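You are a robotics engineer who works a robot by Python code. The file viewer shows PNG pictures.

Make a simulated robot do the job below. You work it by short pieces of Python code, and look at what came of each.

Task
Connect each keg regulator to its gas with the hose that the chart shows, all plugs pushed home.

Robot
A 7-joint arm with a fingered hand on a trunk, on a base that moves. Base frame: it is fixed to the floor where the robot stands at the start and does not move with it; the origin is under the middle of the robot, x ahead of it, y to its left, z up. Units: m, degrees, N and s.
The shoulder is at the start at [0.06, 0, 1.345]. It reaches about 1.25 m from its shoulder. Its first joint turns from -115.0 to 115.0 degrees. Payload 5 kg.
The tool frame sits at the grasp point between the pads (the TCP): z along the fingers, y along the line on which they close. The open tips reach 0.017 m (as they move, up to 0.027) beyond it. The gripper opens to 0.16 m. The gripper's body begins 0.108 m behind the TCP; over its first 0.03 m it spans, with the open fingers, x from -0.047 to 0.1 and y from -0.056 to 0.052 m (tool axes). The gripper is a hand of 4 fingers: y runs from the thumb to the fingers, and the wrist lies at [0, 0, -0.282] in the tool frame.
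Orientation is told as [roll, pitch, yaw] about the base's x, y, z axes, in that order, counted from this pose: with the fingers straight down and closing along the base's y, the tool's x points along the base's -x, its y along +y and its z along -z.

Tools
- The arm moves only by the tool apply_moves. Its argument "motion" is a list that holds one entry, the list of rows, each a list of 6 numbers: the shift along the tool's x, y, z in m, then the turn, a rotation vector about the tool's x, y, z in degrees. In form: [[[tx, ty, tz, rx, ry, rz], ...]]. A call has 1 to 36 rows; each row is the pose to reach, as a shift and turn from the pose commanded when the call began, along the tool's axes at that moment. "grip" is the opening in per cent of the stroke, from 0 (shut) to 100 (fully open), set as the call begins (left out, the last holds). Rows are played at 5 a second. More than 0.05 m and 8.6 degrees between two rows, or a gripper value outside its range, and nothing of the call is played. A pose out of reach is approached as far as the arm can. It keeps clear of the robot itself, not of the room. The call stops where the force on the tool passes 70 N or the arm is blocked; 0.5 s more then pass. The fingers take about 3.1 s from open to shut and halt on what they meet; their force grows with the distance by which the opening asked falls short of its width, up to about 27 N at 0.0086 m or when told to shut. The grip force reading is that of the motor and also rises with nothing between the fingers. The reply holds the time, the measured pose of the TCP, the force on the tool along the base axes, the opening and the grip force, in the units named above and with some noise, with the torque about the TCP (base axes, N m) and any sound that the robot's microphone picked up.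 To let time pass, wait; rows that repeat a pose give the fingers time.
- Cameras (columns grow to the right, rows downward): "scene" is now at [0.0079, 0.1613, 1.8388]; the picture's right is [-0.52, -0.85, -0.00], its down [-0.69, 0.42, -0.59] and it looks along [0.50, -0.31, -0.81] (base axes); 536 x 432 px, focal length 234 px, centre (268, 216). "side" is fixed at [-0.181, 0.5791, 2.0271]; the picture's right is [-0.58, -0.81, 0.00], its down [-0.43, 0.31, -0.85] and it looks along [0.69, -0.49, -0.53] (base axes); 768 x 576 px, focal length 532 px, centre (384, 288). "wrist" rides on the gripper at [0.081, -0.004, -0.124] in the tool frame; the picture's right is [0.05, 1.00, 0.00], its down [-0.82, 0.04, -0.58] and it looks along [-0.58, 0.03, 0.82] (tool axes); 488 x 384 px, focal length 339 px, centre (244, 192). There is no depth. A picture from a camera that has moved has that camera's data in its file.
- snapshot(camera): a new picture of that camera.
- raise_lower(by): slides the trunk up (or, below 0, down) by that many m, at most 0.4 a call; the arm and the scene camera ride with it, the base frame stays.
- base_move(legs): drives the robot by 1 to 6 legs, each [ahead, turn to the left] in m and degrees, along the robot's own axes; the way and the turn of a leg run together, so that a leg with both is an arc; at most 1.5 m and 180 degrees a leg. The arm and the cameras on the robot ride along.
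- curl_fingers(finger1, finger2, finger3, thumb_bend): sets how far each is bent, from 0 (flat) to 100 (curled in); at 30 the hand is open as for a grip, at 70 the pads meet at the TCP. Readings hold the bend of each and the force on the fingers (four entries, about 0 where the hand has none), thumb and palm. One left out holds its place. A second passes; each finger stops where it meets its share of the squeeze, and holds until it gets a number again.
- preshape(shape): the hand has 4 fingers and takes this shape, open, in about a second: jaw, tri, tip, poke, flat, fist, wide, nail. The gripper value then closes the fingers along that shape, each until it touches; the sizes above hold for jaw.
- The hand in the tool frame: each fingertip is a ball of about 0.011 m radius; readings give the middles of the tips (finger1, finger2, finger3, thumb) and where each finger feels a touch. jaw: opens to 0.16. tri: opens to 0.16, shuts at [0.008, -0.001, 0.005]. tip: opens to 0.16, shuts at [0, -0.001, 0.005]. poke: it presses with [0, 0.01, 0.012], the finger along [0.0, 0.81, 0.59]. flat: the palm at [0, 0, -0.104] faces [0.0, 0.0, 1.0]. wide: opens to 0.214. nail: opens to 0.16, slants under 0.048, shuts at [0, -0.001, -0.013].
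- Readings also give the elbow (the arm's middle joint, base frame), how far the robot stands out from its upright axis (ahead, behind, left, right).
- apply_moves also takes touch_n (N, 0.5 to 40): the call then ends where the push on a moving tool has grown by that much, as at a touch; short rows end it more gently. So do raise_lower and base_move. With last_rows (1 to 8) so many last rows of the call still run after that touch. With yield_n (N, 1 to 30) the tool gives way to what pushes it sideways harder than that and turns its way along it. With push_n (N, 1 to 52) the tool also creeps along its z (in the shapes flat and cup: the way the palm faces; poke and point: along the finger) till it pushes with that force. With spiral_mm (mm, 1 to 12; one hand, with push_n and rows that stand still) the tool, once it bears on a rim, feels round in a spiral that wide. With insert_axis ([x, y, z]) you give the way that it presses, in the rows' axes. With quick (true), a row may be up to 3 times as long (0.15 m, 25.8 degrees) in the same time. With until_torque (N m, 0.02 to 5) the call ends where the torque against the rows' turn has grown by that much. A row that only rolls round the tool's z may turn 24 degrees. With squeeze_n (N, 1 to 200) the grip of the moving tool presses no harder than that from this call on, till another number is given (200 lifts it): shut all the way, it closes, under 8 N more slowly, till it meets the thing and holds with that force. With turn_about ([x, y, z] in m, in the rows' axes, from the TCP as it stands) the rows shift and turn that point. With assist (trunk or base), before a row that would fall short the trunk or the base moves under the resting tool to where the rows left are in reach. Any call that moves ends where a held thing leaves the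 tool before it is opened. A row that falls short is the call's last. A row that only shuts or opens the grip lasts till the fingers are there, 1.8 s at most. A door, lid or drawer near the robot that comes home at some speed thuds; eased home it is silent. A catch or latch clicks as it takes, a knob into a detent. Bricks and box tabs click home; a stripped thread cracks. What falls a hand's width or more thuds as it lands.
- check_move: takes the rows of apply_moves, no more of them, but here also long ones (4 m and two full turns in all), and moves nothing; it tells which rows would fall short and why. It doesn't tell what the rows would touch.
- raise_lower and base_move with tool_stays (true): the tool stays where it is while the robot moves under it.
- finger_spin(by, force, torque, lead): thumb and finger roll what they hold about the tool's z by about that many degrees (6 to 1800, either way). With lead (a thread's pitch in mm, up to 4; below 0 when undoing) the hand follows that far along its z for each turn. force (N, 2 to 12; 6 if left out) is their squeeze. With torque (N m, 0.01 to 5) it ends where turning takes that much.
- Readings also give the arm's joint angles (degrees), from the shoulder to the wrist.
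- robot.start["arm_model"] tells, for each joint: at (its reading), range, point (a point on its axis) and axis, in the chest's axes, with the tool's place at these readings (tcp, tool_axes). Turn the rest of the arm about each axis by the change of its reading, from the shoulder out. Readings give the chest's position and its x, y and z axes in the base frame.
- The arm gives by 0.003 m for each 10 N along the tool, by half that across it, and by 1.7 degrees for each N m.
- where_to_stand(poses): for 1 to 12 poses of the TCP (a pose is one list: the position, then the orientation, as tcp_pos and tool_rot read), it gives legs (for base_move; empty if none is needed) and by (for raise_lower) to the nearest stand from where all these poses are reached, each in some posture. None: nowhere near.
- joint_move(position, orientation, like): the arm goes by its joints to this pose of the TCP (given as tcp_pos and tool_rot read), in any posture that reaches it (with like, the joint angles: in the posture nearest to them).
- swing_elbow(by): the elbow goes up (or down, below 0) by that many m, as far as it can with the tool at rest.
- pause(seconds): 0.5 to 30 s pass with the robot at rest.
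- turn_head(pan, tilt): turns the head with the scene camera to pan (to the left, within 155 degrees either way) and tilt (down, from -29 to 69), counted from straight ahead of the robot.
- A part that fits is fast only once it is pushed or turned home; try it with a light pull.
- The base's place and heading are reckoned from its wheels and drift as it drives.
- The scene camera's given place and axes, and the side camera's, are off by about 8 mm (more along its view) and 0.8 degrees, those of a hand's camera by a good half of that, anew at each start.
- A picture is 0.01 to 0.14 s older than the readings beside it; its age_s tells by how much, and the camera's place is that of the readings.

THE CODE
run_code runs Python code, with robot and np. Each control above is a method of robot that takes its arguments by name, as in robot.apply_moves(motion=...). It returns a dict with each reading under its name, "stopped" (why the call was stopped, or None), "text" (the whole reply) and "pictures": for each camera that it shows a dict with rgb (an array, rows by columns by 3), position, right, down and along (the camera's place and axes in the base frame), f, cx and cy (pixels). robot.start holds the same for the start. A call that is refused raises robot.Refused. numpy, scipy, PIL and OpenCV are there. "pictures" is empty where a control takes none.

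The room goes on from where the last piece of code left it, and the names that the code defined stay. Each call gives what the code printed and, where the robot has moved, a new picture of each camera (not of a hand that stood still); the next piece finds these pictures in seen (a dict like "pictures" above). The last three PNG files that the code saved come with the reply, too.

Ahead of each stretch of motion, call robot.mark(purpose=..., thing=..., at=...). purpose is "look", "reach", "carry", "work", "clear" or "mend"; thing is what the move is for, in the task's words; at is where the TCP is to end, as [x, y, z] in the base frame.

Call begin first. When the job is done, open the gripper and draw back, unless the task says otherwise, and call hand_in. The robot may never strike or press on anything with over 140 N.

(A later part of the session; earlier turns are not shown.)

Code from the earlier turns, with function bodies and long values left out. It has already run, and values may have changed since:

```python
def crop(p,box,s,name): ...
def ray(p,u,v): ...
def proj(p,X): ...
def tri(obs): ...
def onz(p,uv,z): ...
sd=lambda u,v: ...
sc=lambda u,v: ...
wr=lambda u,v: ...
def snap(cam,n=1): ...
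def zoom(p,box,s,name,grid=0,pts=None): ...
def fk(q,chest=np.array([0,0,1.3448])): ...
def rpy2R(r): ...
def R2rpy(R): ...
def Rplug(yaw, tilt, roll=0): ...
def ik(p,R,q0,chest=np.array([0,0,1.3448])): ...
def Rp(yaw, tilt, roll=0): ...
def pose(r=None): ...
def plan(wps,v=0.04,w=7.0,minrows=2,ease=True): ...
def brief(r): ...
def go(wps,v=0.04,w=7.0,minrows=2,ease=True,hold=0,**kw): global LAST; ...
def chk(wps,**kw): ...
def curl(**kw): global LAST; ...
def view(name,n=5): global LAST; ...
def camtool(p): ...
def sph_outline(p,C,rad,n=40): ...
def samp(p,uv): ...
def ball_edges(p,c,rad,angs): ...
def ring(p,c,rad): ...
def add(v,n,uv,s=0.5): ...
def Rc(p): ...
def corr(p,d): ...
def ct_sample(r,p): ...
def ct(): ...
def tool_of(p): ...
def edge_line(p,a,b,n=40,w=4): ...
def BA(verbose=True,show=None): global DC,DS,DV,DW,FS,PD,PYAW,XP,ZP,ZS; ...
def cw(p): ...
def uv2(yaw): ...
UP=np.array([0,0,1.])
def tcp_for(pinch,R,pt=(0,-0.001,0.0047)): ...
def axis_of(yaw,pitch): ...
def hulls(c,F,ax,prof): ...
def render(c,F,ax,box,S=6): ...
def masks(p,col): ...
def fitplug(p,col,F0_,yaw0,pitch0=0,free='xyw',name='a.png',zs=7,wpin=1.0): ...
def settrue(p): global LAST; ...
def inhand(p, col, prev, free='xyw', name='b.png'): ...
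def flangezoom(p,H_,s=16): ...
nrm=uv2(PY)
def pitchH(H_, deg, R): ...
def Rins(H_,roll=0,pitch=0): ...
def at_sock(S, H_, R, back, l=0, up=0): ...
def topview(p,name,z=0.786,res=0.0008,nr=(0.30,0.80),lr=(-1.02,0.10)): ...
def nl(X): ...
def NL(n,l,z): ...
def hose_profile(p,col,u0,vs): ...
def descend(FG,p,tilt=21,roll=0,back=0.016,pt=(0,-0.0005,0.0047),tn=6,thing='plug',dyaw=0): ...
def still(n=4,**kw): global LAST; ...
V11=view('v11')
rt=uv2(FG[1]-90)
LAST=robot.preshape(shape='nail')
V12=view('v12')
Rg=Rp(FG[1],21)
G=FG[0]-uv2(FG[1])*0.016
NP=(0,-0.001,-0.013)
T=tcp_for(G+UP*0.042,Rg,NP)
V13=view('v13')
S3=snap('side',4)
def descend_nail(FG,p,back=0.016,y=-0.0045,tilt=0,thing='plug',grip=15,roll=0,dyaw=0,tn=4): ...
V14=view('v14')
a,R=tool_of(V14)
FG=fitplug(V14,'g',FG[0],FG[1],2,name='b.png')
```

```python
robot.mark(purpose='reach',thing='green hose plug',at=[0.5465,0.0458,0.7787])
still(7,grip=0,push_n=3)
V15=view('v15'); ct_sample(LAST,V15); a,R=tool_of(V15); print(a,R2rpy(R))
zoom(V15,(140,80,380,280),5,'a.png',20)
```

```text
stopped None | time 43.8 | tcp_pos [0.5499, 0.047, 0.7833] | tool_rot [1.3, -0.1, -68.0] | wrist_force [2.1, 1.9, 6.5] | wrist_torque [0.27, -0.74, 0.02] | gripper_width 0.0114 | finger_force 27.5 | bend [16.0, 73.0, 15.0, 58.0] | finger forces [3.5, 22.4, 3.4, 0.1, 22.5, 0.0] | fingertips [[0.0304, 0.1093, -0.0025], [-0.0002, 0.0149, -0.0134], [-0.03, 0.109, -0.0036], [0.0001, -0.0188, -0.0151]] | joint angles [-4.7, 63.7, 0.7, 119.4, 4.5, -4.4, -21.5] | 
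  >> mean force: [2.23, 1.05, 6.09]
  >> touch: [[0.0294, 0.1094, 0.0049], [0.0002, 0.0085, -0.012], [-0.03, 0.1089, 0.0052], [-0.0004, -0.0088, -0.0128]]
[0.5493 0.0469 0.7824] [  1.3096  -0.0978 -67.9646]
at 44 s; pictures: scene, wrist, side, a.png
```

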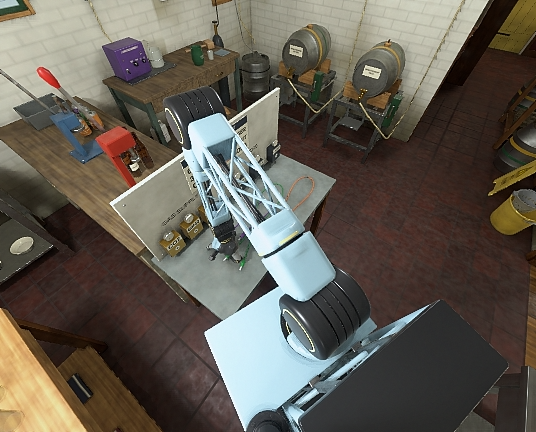

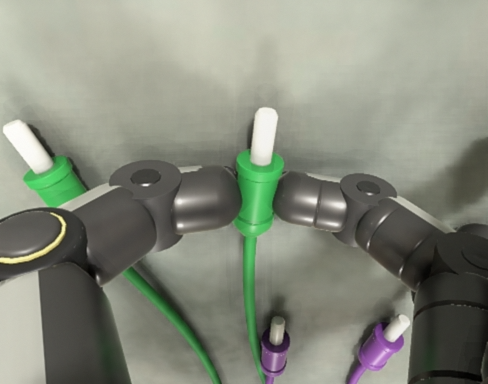

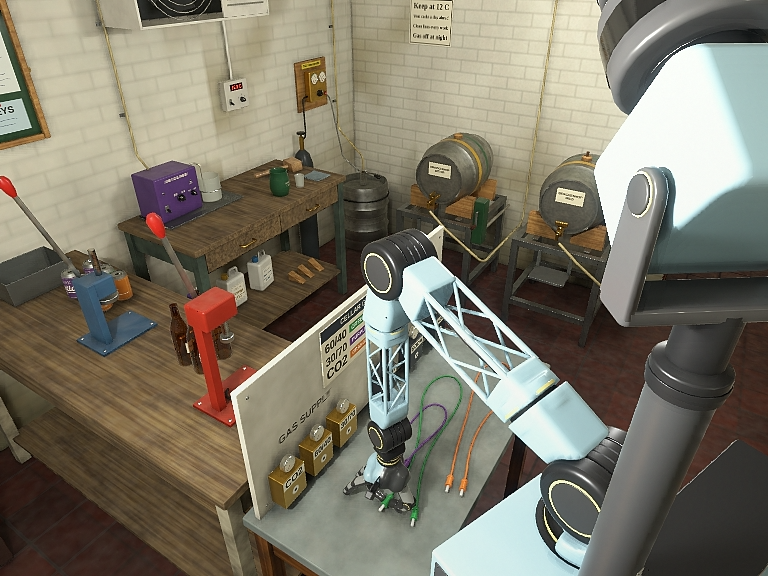

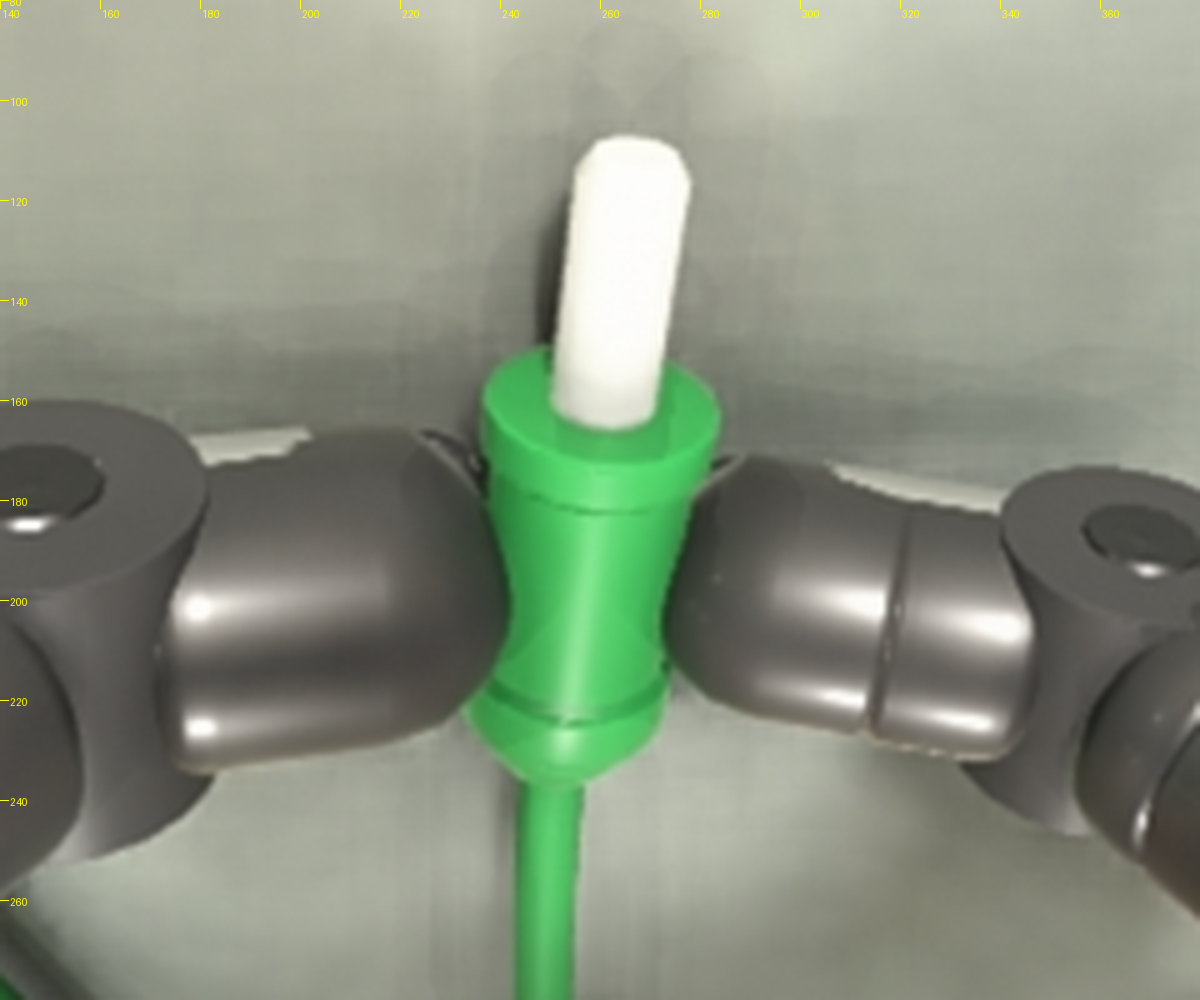

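```python
a,R=settrue(V15); Rl=Rp(112,0)
robot.mark(purpose='carry',thing='green hose plug',at=[float(x) for x in a+UP*0.045])
go([(a+UP*0.045-nrm*0.002,Rl)],v=0.008,ease=False)
V16=view('v16'); ct_sample(LAST,V16)
zoom(V16,(100,40,400,340),4,'a.png',20)
curl(finger3=70)
if LAST['bend'][2]<60: LAST=robot.pause(seconds=1.0); brief(LAST)
V17=view('v17')
zoom(V17,(100,40,400,340),4,'b.png',20)
```

```text
stopped None | time 45.3 | tcp_pos [0.5445, 0.0457, 0.8252] | tool_rot [-1.6, 0.1, -67.9] | wrist_force [-0.2, -0.1, -0.6] | wrist_torque [0.01, -0.03, 0.02] | gripper_width 0.0114 | finger_force 26.8 | bend [27.0, 73.0, 26.0, 58.0] | finger forces [0.1, 22.4, 0.1, 0.0, 22.4, 0.1] | fingertips [[0.0294, 0.0945, 0.0058], [-0.0002, 0.0149, -0.0134], [-0.0298, 0.0953, 0.0045], [0.0001, -0.0188, -0.0151]] | joint angles [-6.1, 58.8, -0.5, 121.0, 4.7, 1.7, -21.0] | 
  >> touch: [-, [0.0004, 0.0076, -0.0126], -, [0.0004, -0.0081, -0.013]]
stopped None | time 47.0 | tcp_pos [0.5446, 0.0458, 0.8247] | tool_rot [-1.6, 0.1, -67.9] | wrist_force [0.1, -0.5, -0.1] | wrist_torque [-0.01, 0.01, 0.03] | gripper_width 0.1031 | finger_force 19.8 | bend [27.0, 73.0, 49.0, 56.0] | finger forces [0.1, 20.4, 0.1, 0.1, 19.6, 0.0] | fingertips [[0.0294, 0.0945, 0.0058], [-0.0003, 0.015, -0.0122], [-0.0303, 0.0514, 0.0135], [0.0007, -0.0182, -0.0129]] | joint angles [-6.1, 58.8, -0.6, 121.0, 4.7, 1.7, -21.0] | 
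  >> mean force: [0.15, -0.3, -0.29]
  >> touch: [-, [0.0, 0.0077, -0.0104], -, [0.0001, -0.0092, -0.0083]]
stopped None | time 48.0 | tcp_pos [0.5458, 0.0457, 0.8245] | tool_rot [-1.6, 0.1, -67.9] | wrist_force [0.3, 0.5, -1.1] | wrist_torque [-0.02, 0.04, 0.0] | gripper_width 0.1033 | finger_force 20.0 | bend [27.0, 73.0, 49.0, 55.0] | finger forces [0.1, 21.1, 0.1, 0.1, 20.2, 0.0] | fingertips [[0.0294, 0.0945, 0.0058], [0.0011, 0.014, -0.0123], [-0.03, 0.0503, 0.0145], [0.0004, -0.0177, -0.0145]] | joint angles [-6.1, 58.8, -0.6, 120.9, 4.7, 1.7, -21.0] | 
  >> mean force: [0.19, -0.07, -0.41]
  >> touch: [-, [-0.0003, 0.0066, -0.0107], -, [0.0002, -0.0096, -0.0112]]
at 48 s; pictures: scene, wrist, side, a.png, b.png
```

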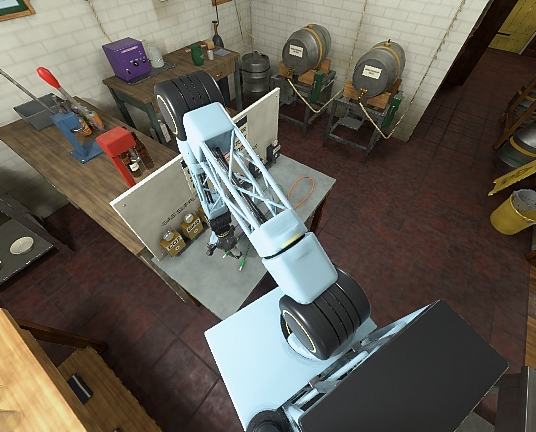

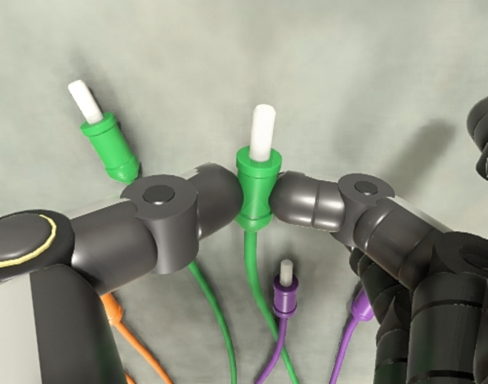

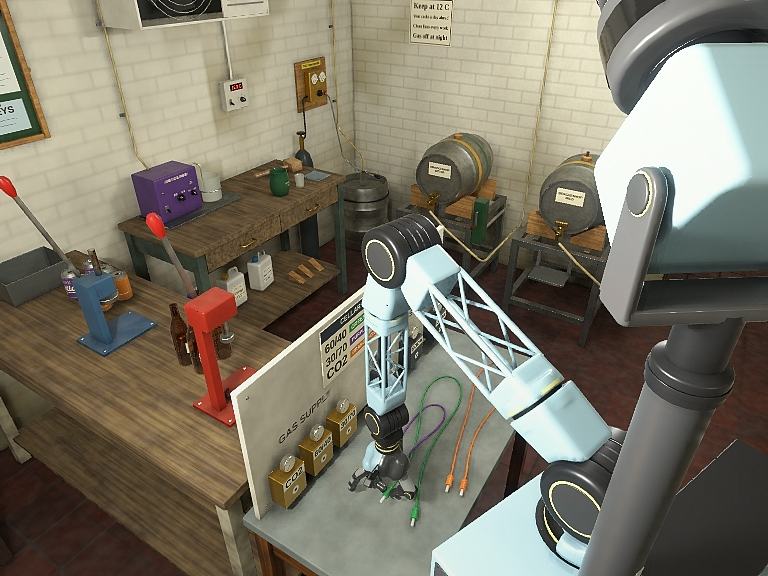

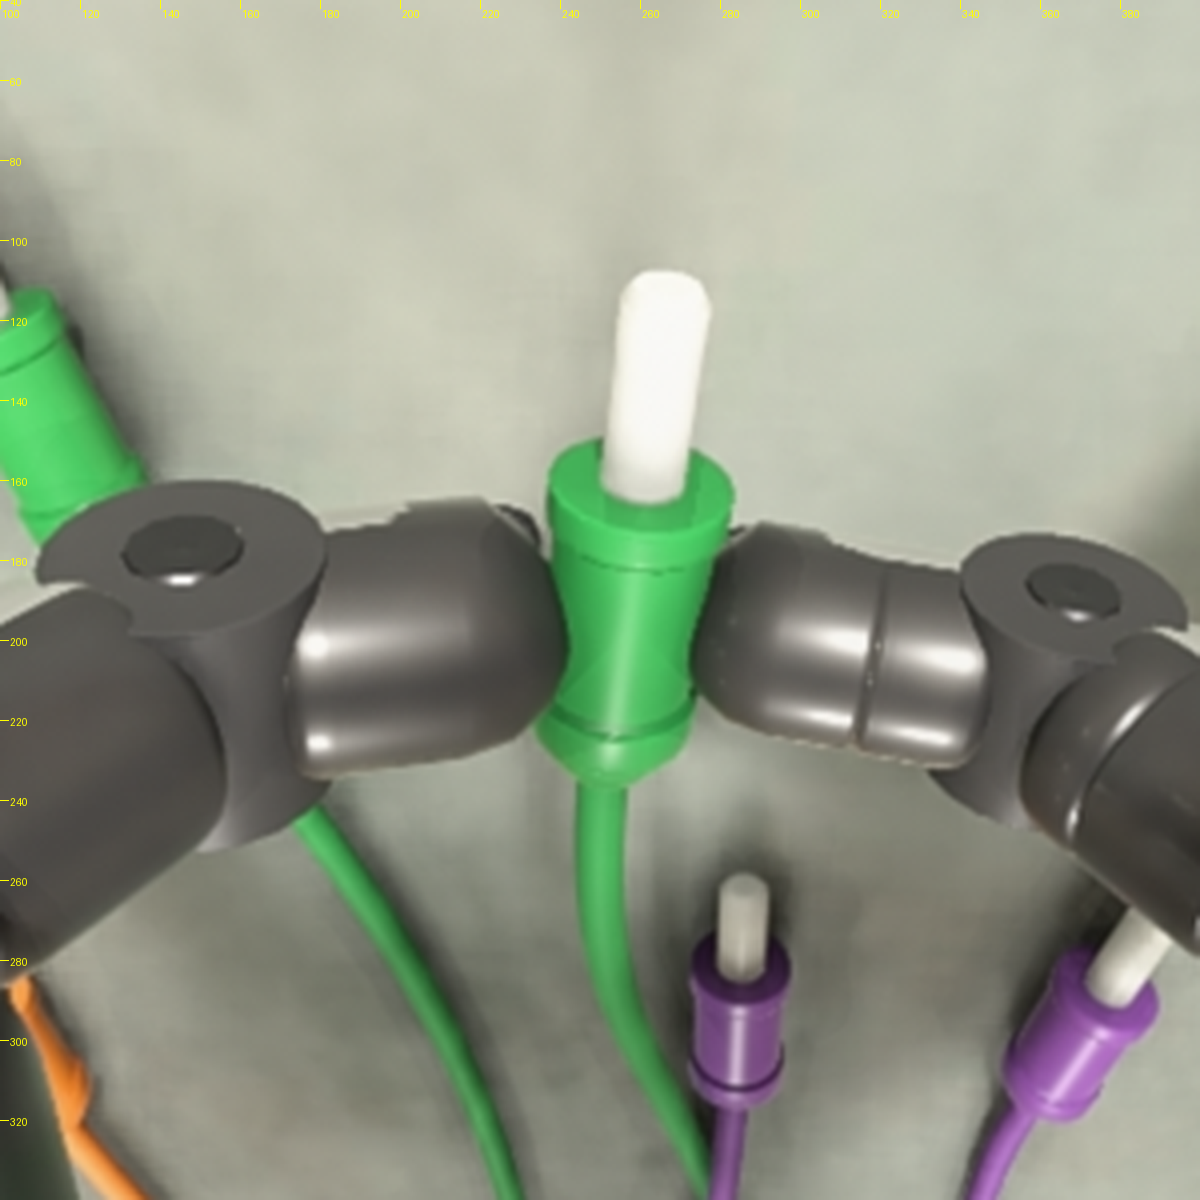

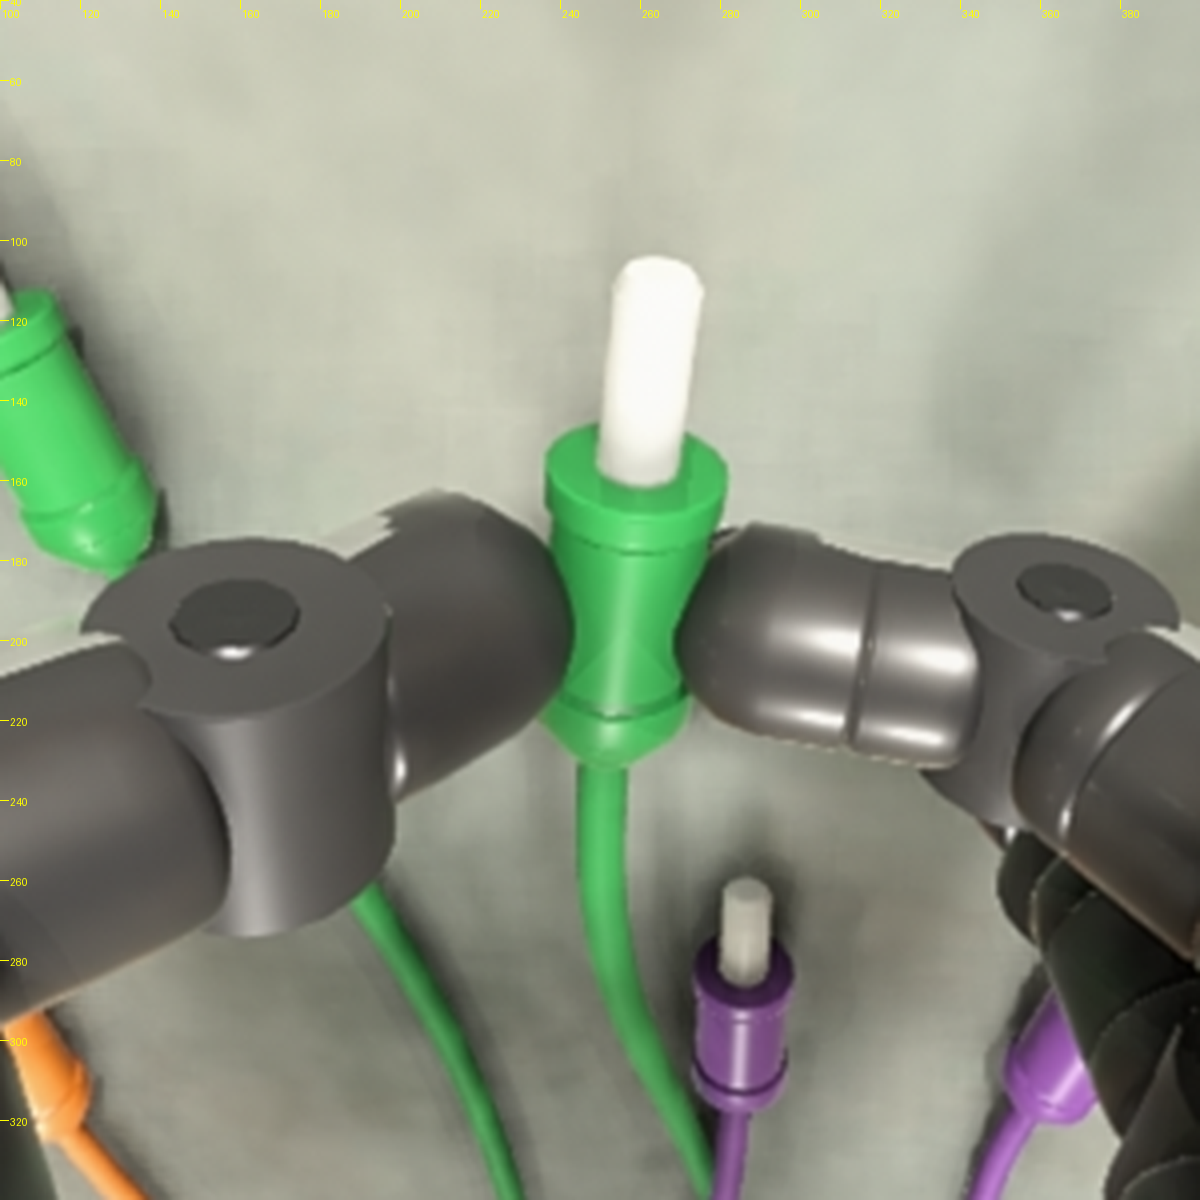

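```python
curl(finger3=92)
V18=view('v18')
zoom(V18,(100,40,400,340),4,'b.png',20)
```

```text
stopped None | time 49.1 | tcp_pos [0.5458, 0.0457, 0.8245] | tool_rot [-1.6, 0.1, -67.9] | wrist_force [0.1, -0.2, -0.4] | wrist_torque [0.0, 0.0, -0.02] | gripper_width 0.1033 | finger_force 21.0 | bend [27.0, 73.0, 72.0, 55.0] | finger forces [0.0, 21.1, 0.0, 0.1, 20.3, 0.0] | fingertips [[0.0294, 0.0945, 0.0058], [0.0011, 0.014, -0.0123], [-0.0296, 0.0053, 0.0053], [0.0004, -0.0177, -0.0145]] | joint angles [-6.1, 58.8, -0.6, 120.9, 4.7, 1.7, -21.0] | 
  >> mean force: [0.23, 0.04, -0.37]
  >> touch: [-, [-0.0006, 0.0066, -0.0106], -, [-0.0005, -0.0085, -0.0103]]
at 49 s; pictures: scene, wrist, side, b.png
```

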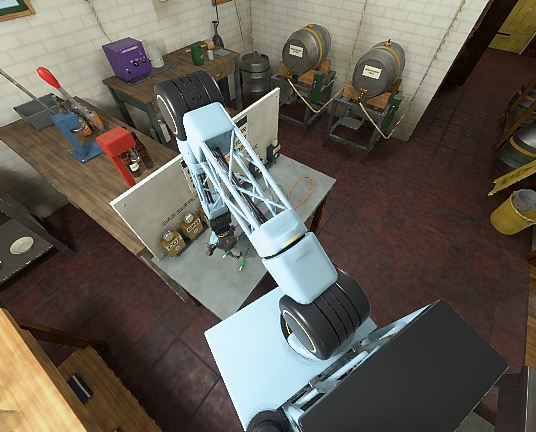

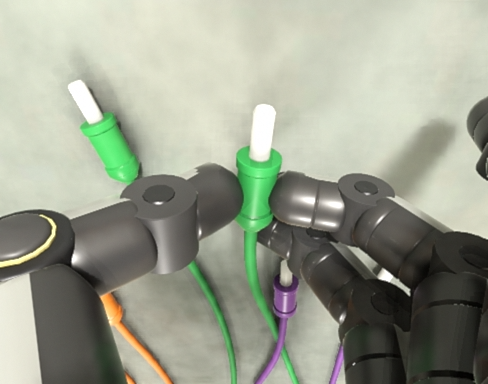

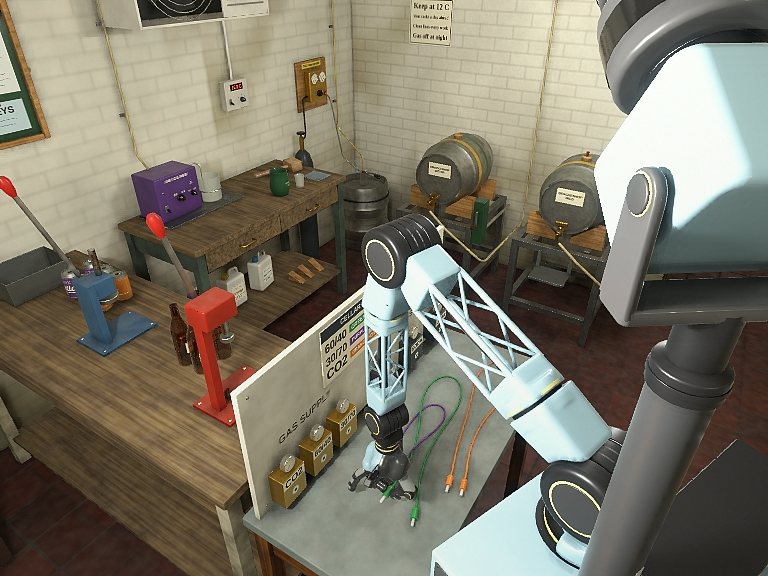

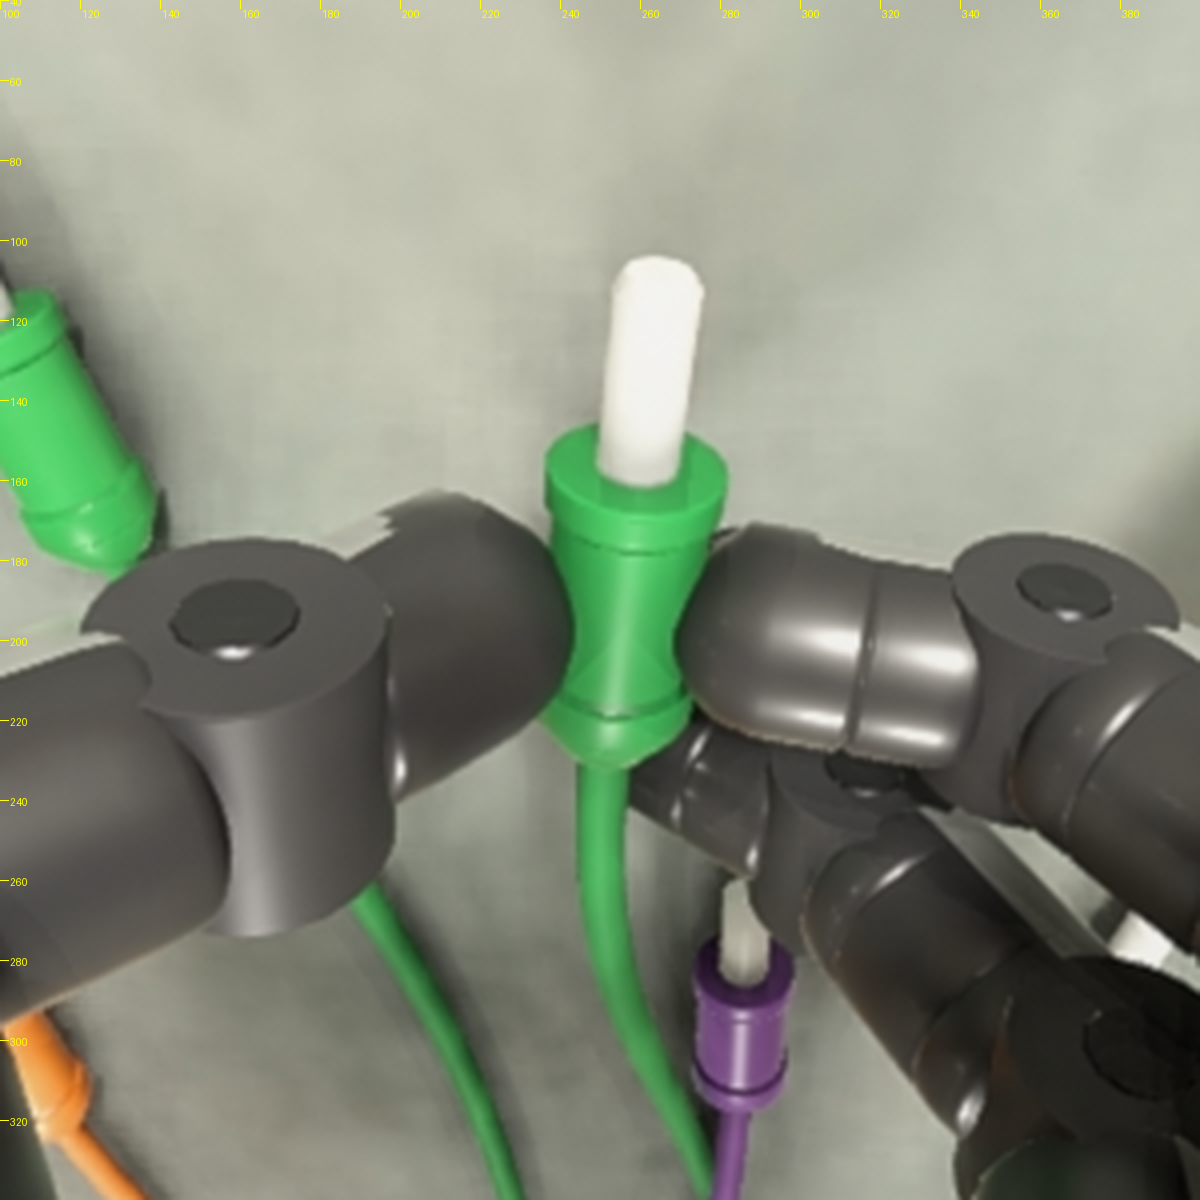

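```python
LAST=robot.pause(seconds=1.0); brief(LAST)
V18=view('v18')
zoom(V18,(100,40,400,340),4,'b.png',20)
```

```text
stopped None | time 50.1 | tcp_pos [0.5459, 0.0457, 0.8245] | tool_rot [-1.6, 0.1, -67.9] | wrist_force [0.2, -0.6, -0.2] | wrist_torque [0.05, 0.02, 0.01] | gripper_width 0.1034 | finger_force 20.9 | bend [27.0, 73.0, 73.0, 55.0] | finger forces [0.1, 21.0, 0.0, 0.0, 20.9, 0.0] | fingertips [[0.0294, 0.0945, 0.0058], [0.0011, 0.014, -0.0123], [-0.0296, 0.0026, 0.004], [0.0004, -0.0177, -0.0145]] | joint angles [-6.1, 58.8, -0.5, 120.9, 4.7, 1.7, -21.0] | 
  >> mean force: [0.01, 0.13, -0.42]
  >> touch: [-, [0.001, 0.0062, -0.0113], -, [0.0, -0.0085, -0.0114]]
at 50 s; pictures: scene, wrist, side, b.png
```

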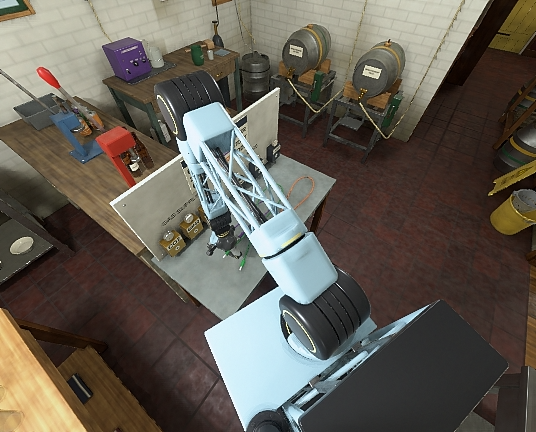

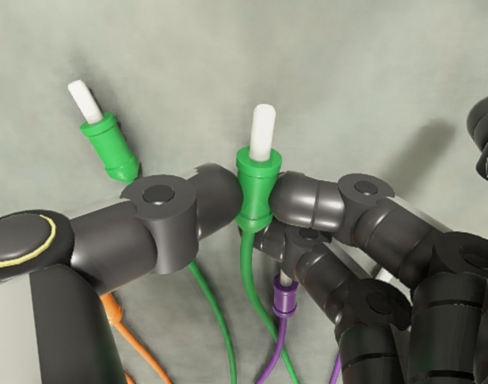

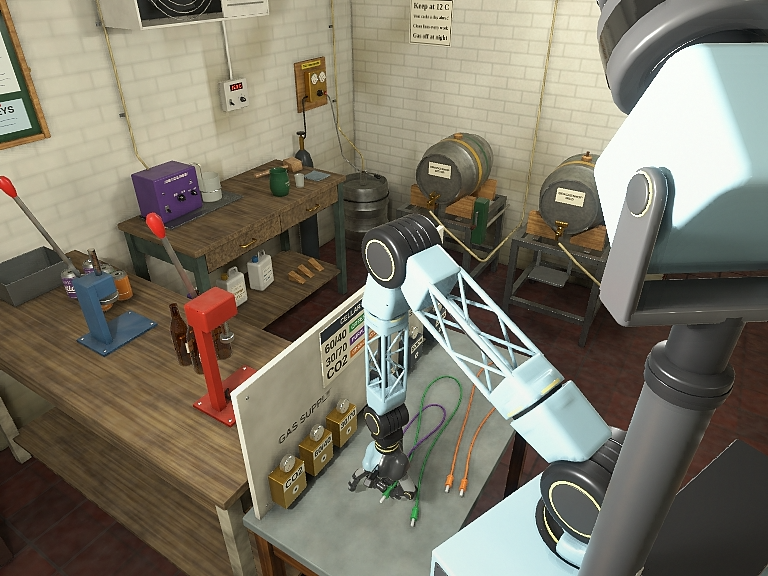

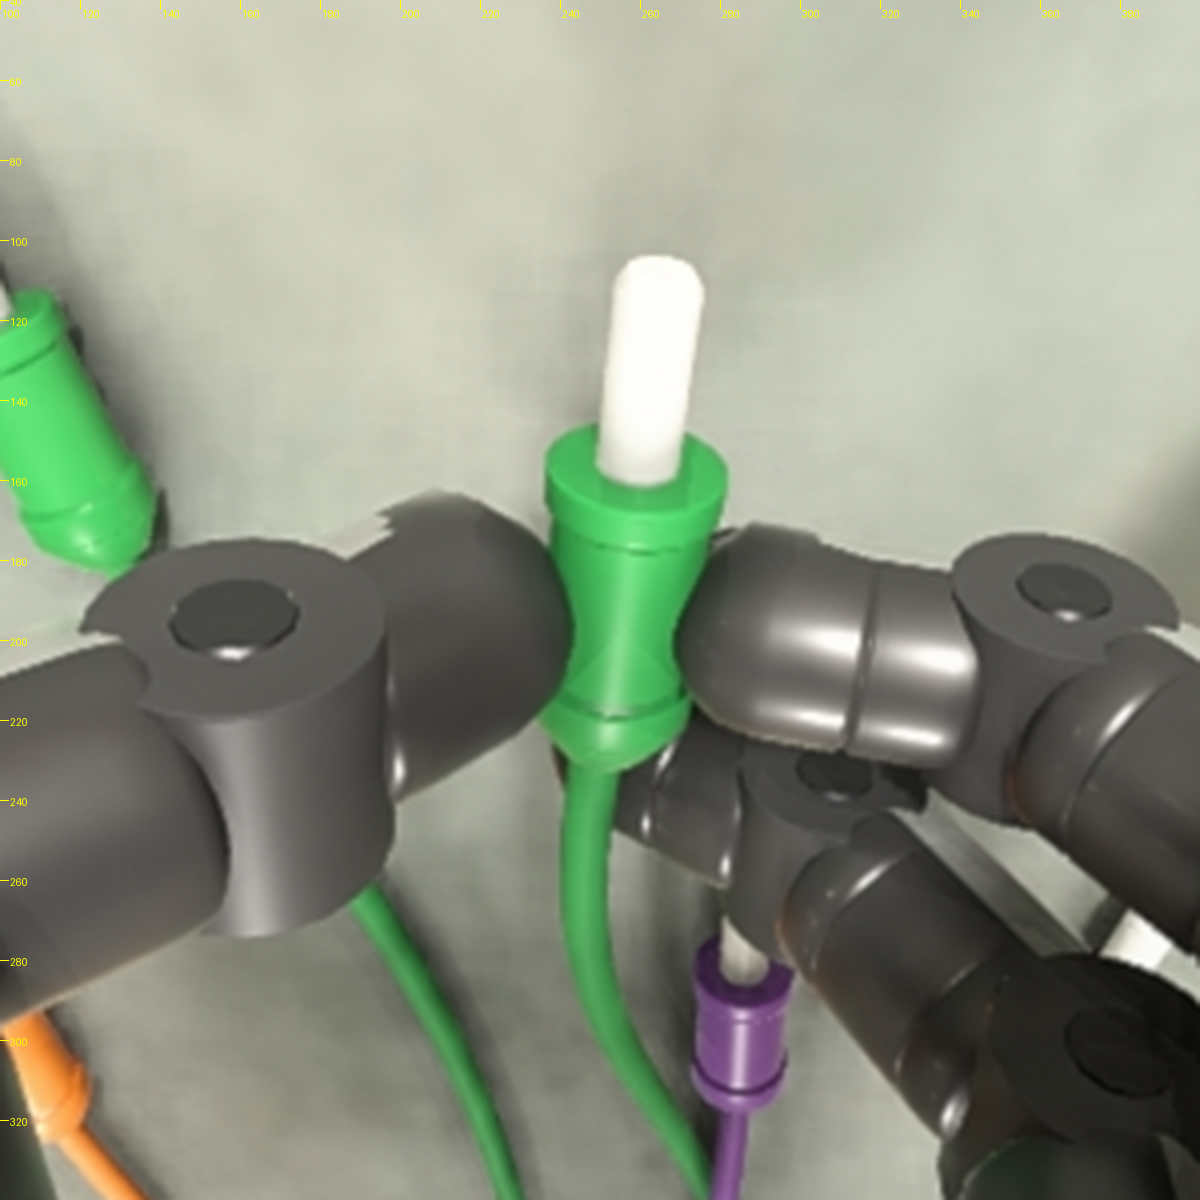

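```python
a,R=settrue(V18)
robot.mark(purpose='mend',thing='green hose plug',at=[float(x) for x in a-UP*0.045])
go([(a-UP*0.012,Rp(112,0))],minrows=12,ease=False,grip=0,squeeze_n=5)
V19=view('v19')
zoom(V19,(100,40,400,340),4,'b.png',20)
```

```text
stopped None | time 53.0 | tcp_pos [0.5445, 0.0457, 0.8133] | tool_rot [-0.1, -0.1, -67.9] | wrist_force [0.6, 0.1, 0.4] | wrist_torque [0.0, 0.0, -0.02] | gripper_width 0.0206 | finger_force 0.1 | bend [9.0, 77.0, 10.0, 46.0] | finger forces [0.0, 0.0, 0.0, 0.1, 0.0, 0.0] | fingertips [[0.03, 0.1172, -0.0076], [0.0001, 0.0034, -0.0135], [-0.0301, 0.1141, -0.0054], [-0.0005, -0.0347, -0.0121]] | joint angles [-5.6, 60.1, -0.1, 121.1, 4.5, -1.0, -21.1] |
at 53 s; pictures: scene, wrist, side, b.png
```

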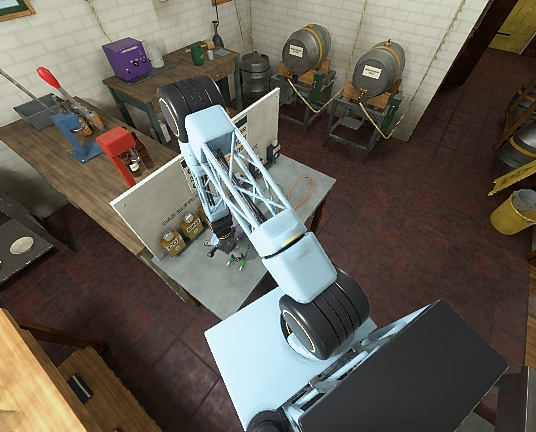

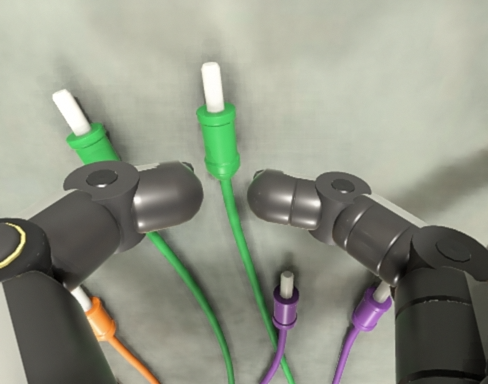

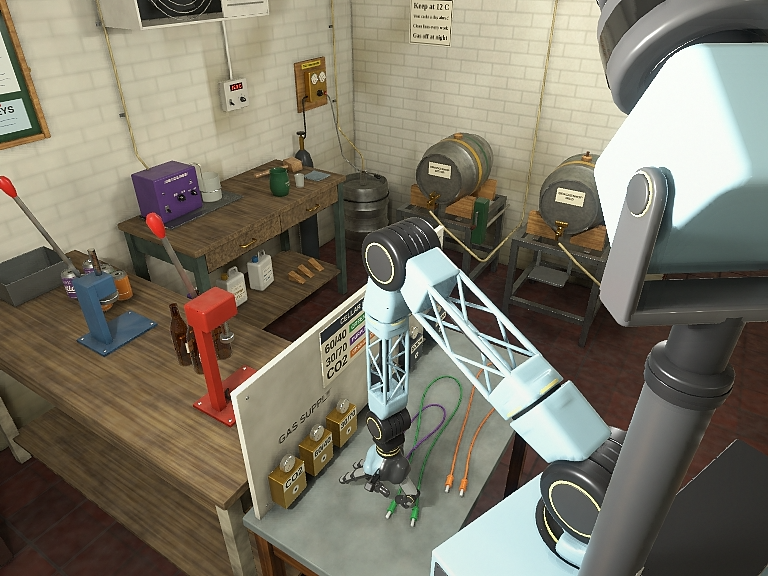

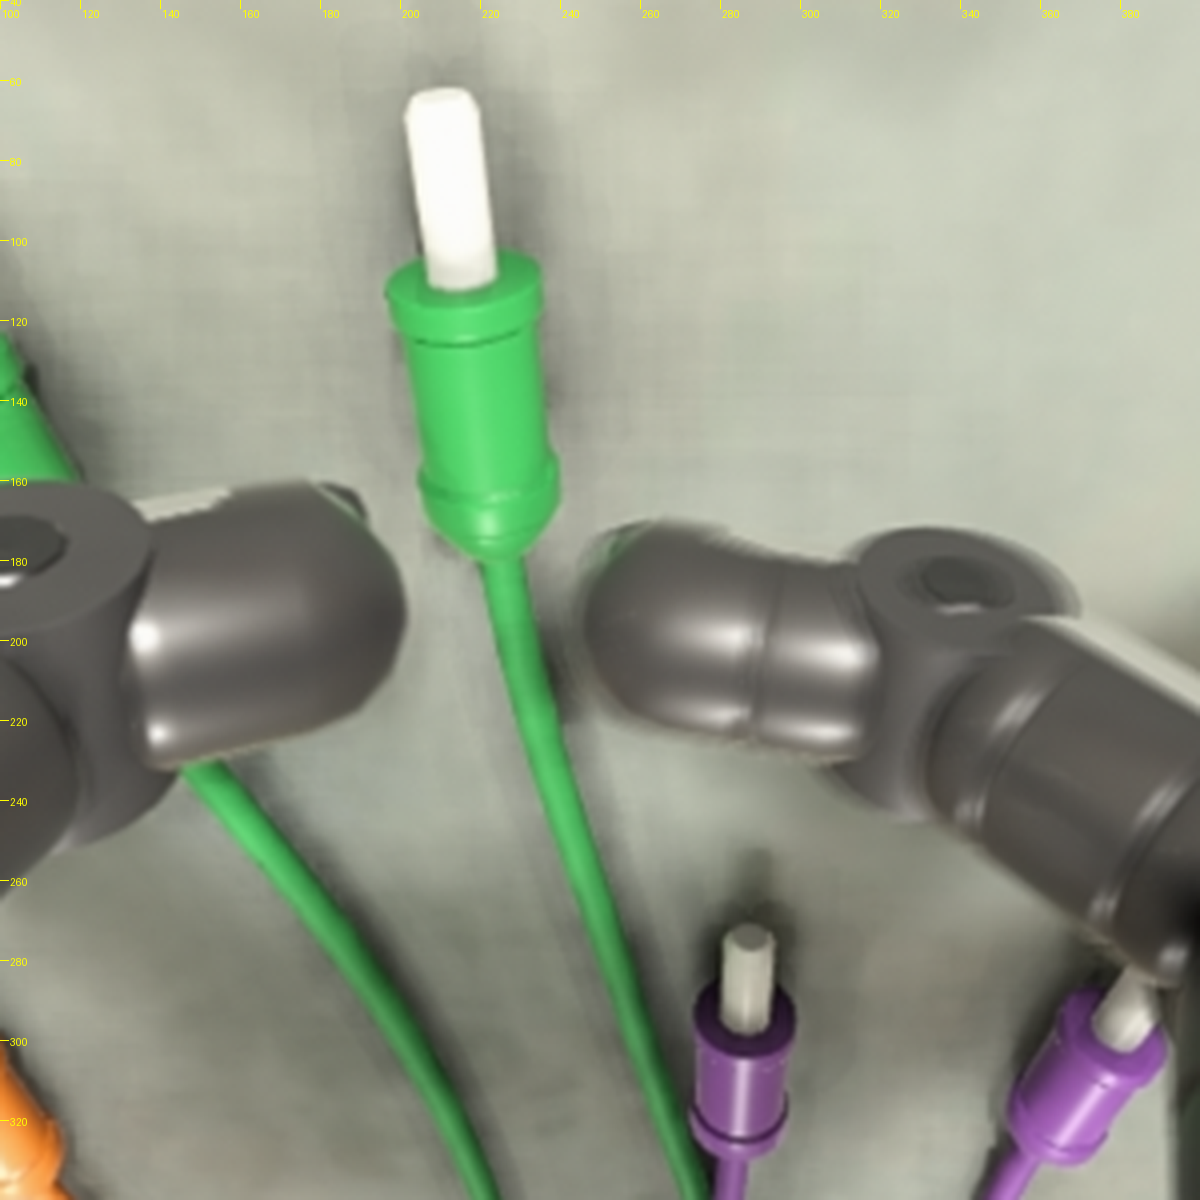

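```python
ZP=0.790
c=cw(V19)
FG=fitplug(V19,'g',onz(c,(215,110),ZP),120,2,name='b.png'); print(FG,nl(FG[0]))
FGB=fitplug(V14,'g',onz(cw(V14),(50,177),ZP),130,2,name=None); print(FGB,nl(FGB[0]))
print('spacing',(FG[0]-uv2(FG[1])*0.02-FGB[0])@uv2(FGB[1]-90))
settrue(V19)
Rg=Rp(FG[1],16,-1.5); print(Rg[:,1]); G=FG[0]-uv2(FG[1])*0.018
T=tcp_for(G+UP*0.038,Rg,(0,-0.007,-0.0135))
robot.mark(purpose='reach',thing='green hose plug',at=[float(x) for x in T])
go([(T,Rg)],v=0.01,w=4,grip=16,hold=2)
V20=view('v20'); ct_sample(LAST,V20)
FG=fitplug(V20,'g',FG[0],FG[1],2,name='c.png'); print(FG,nl(FG[0]))
zoom(V20,(0,40,488,340),3,'a.png',20)
```

```text
(array([0.5209, 0.0587, 0.79  ]), np.float64(118.96427306616972), np.float64(2.0)) [ 0.5035 -0.1458  0.79  ]
(array([0.4667, 0.0195, 0.79  ]), np.float64(129.60427368954473), np.float64(2.0)) [ 0.4384 -0.1612  0.79  ]
spacing 0.06308699507705977
[0.8746 0.4841 0.0262]
stopped None | time 55.2 | tcp_pos [0.5326, 0.05, 0.8157] | tool_rot [1.7, 15.8, -60.6] | wrist_force [0.0, -0.3, 0.0] | wrist_torque [0.01, -0.01, -0.02] | gripper_width 0.0255 | finger_force 0.1 | bend [2.0, 69.0, 3.0, 54.0] | finger forces [0.0, 0.0, 0.0, 0.0, 0.1, 0.0] | fingertips [[0.0301, 0.1251, -0.0151], [0.0004, 0.0233, -0.0122], [-0.03, 0.1221, -0.0129], [0.0009, -0.0255, -0.0138]] | joint angles [17.2, 63.1, 16.0, 118.5, -5.5, 8.0, -32.4] | 
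  >> mean force: [-0.59, 0.41, 0.52]
(array([0.5201, 0.0585, 0.79  ]), np.float64(119.5944005911095), np.float64(2.0)) [ 0.5027 -0.1457  0.79  ]
at 55 s; pictures: scene, wrist, side, b.png, c.png, a.png
```

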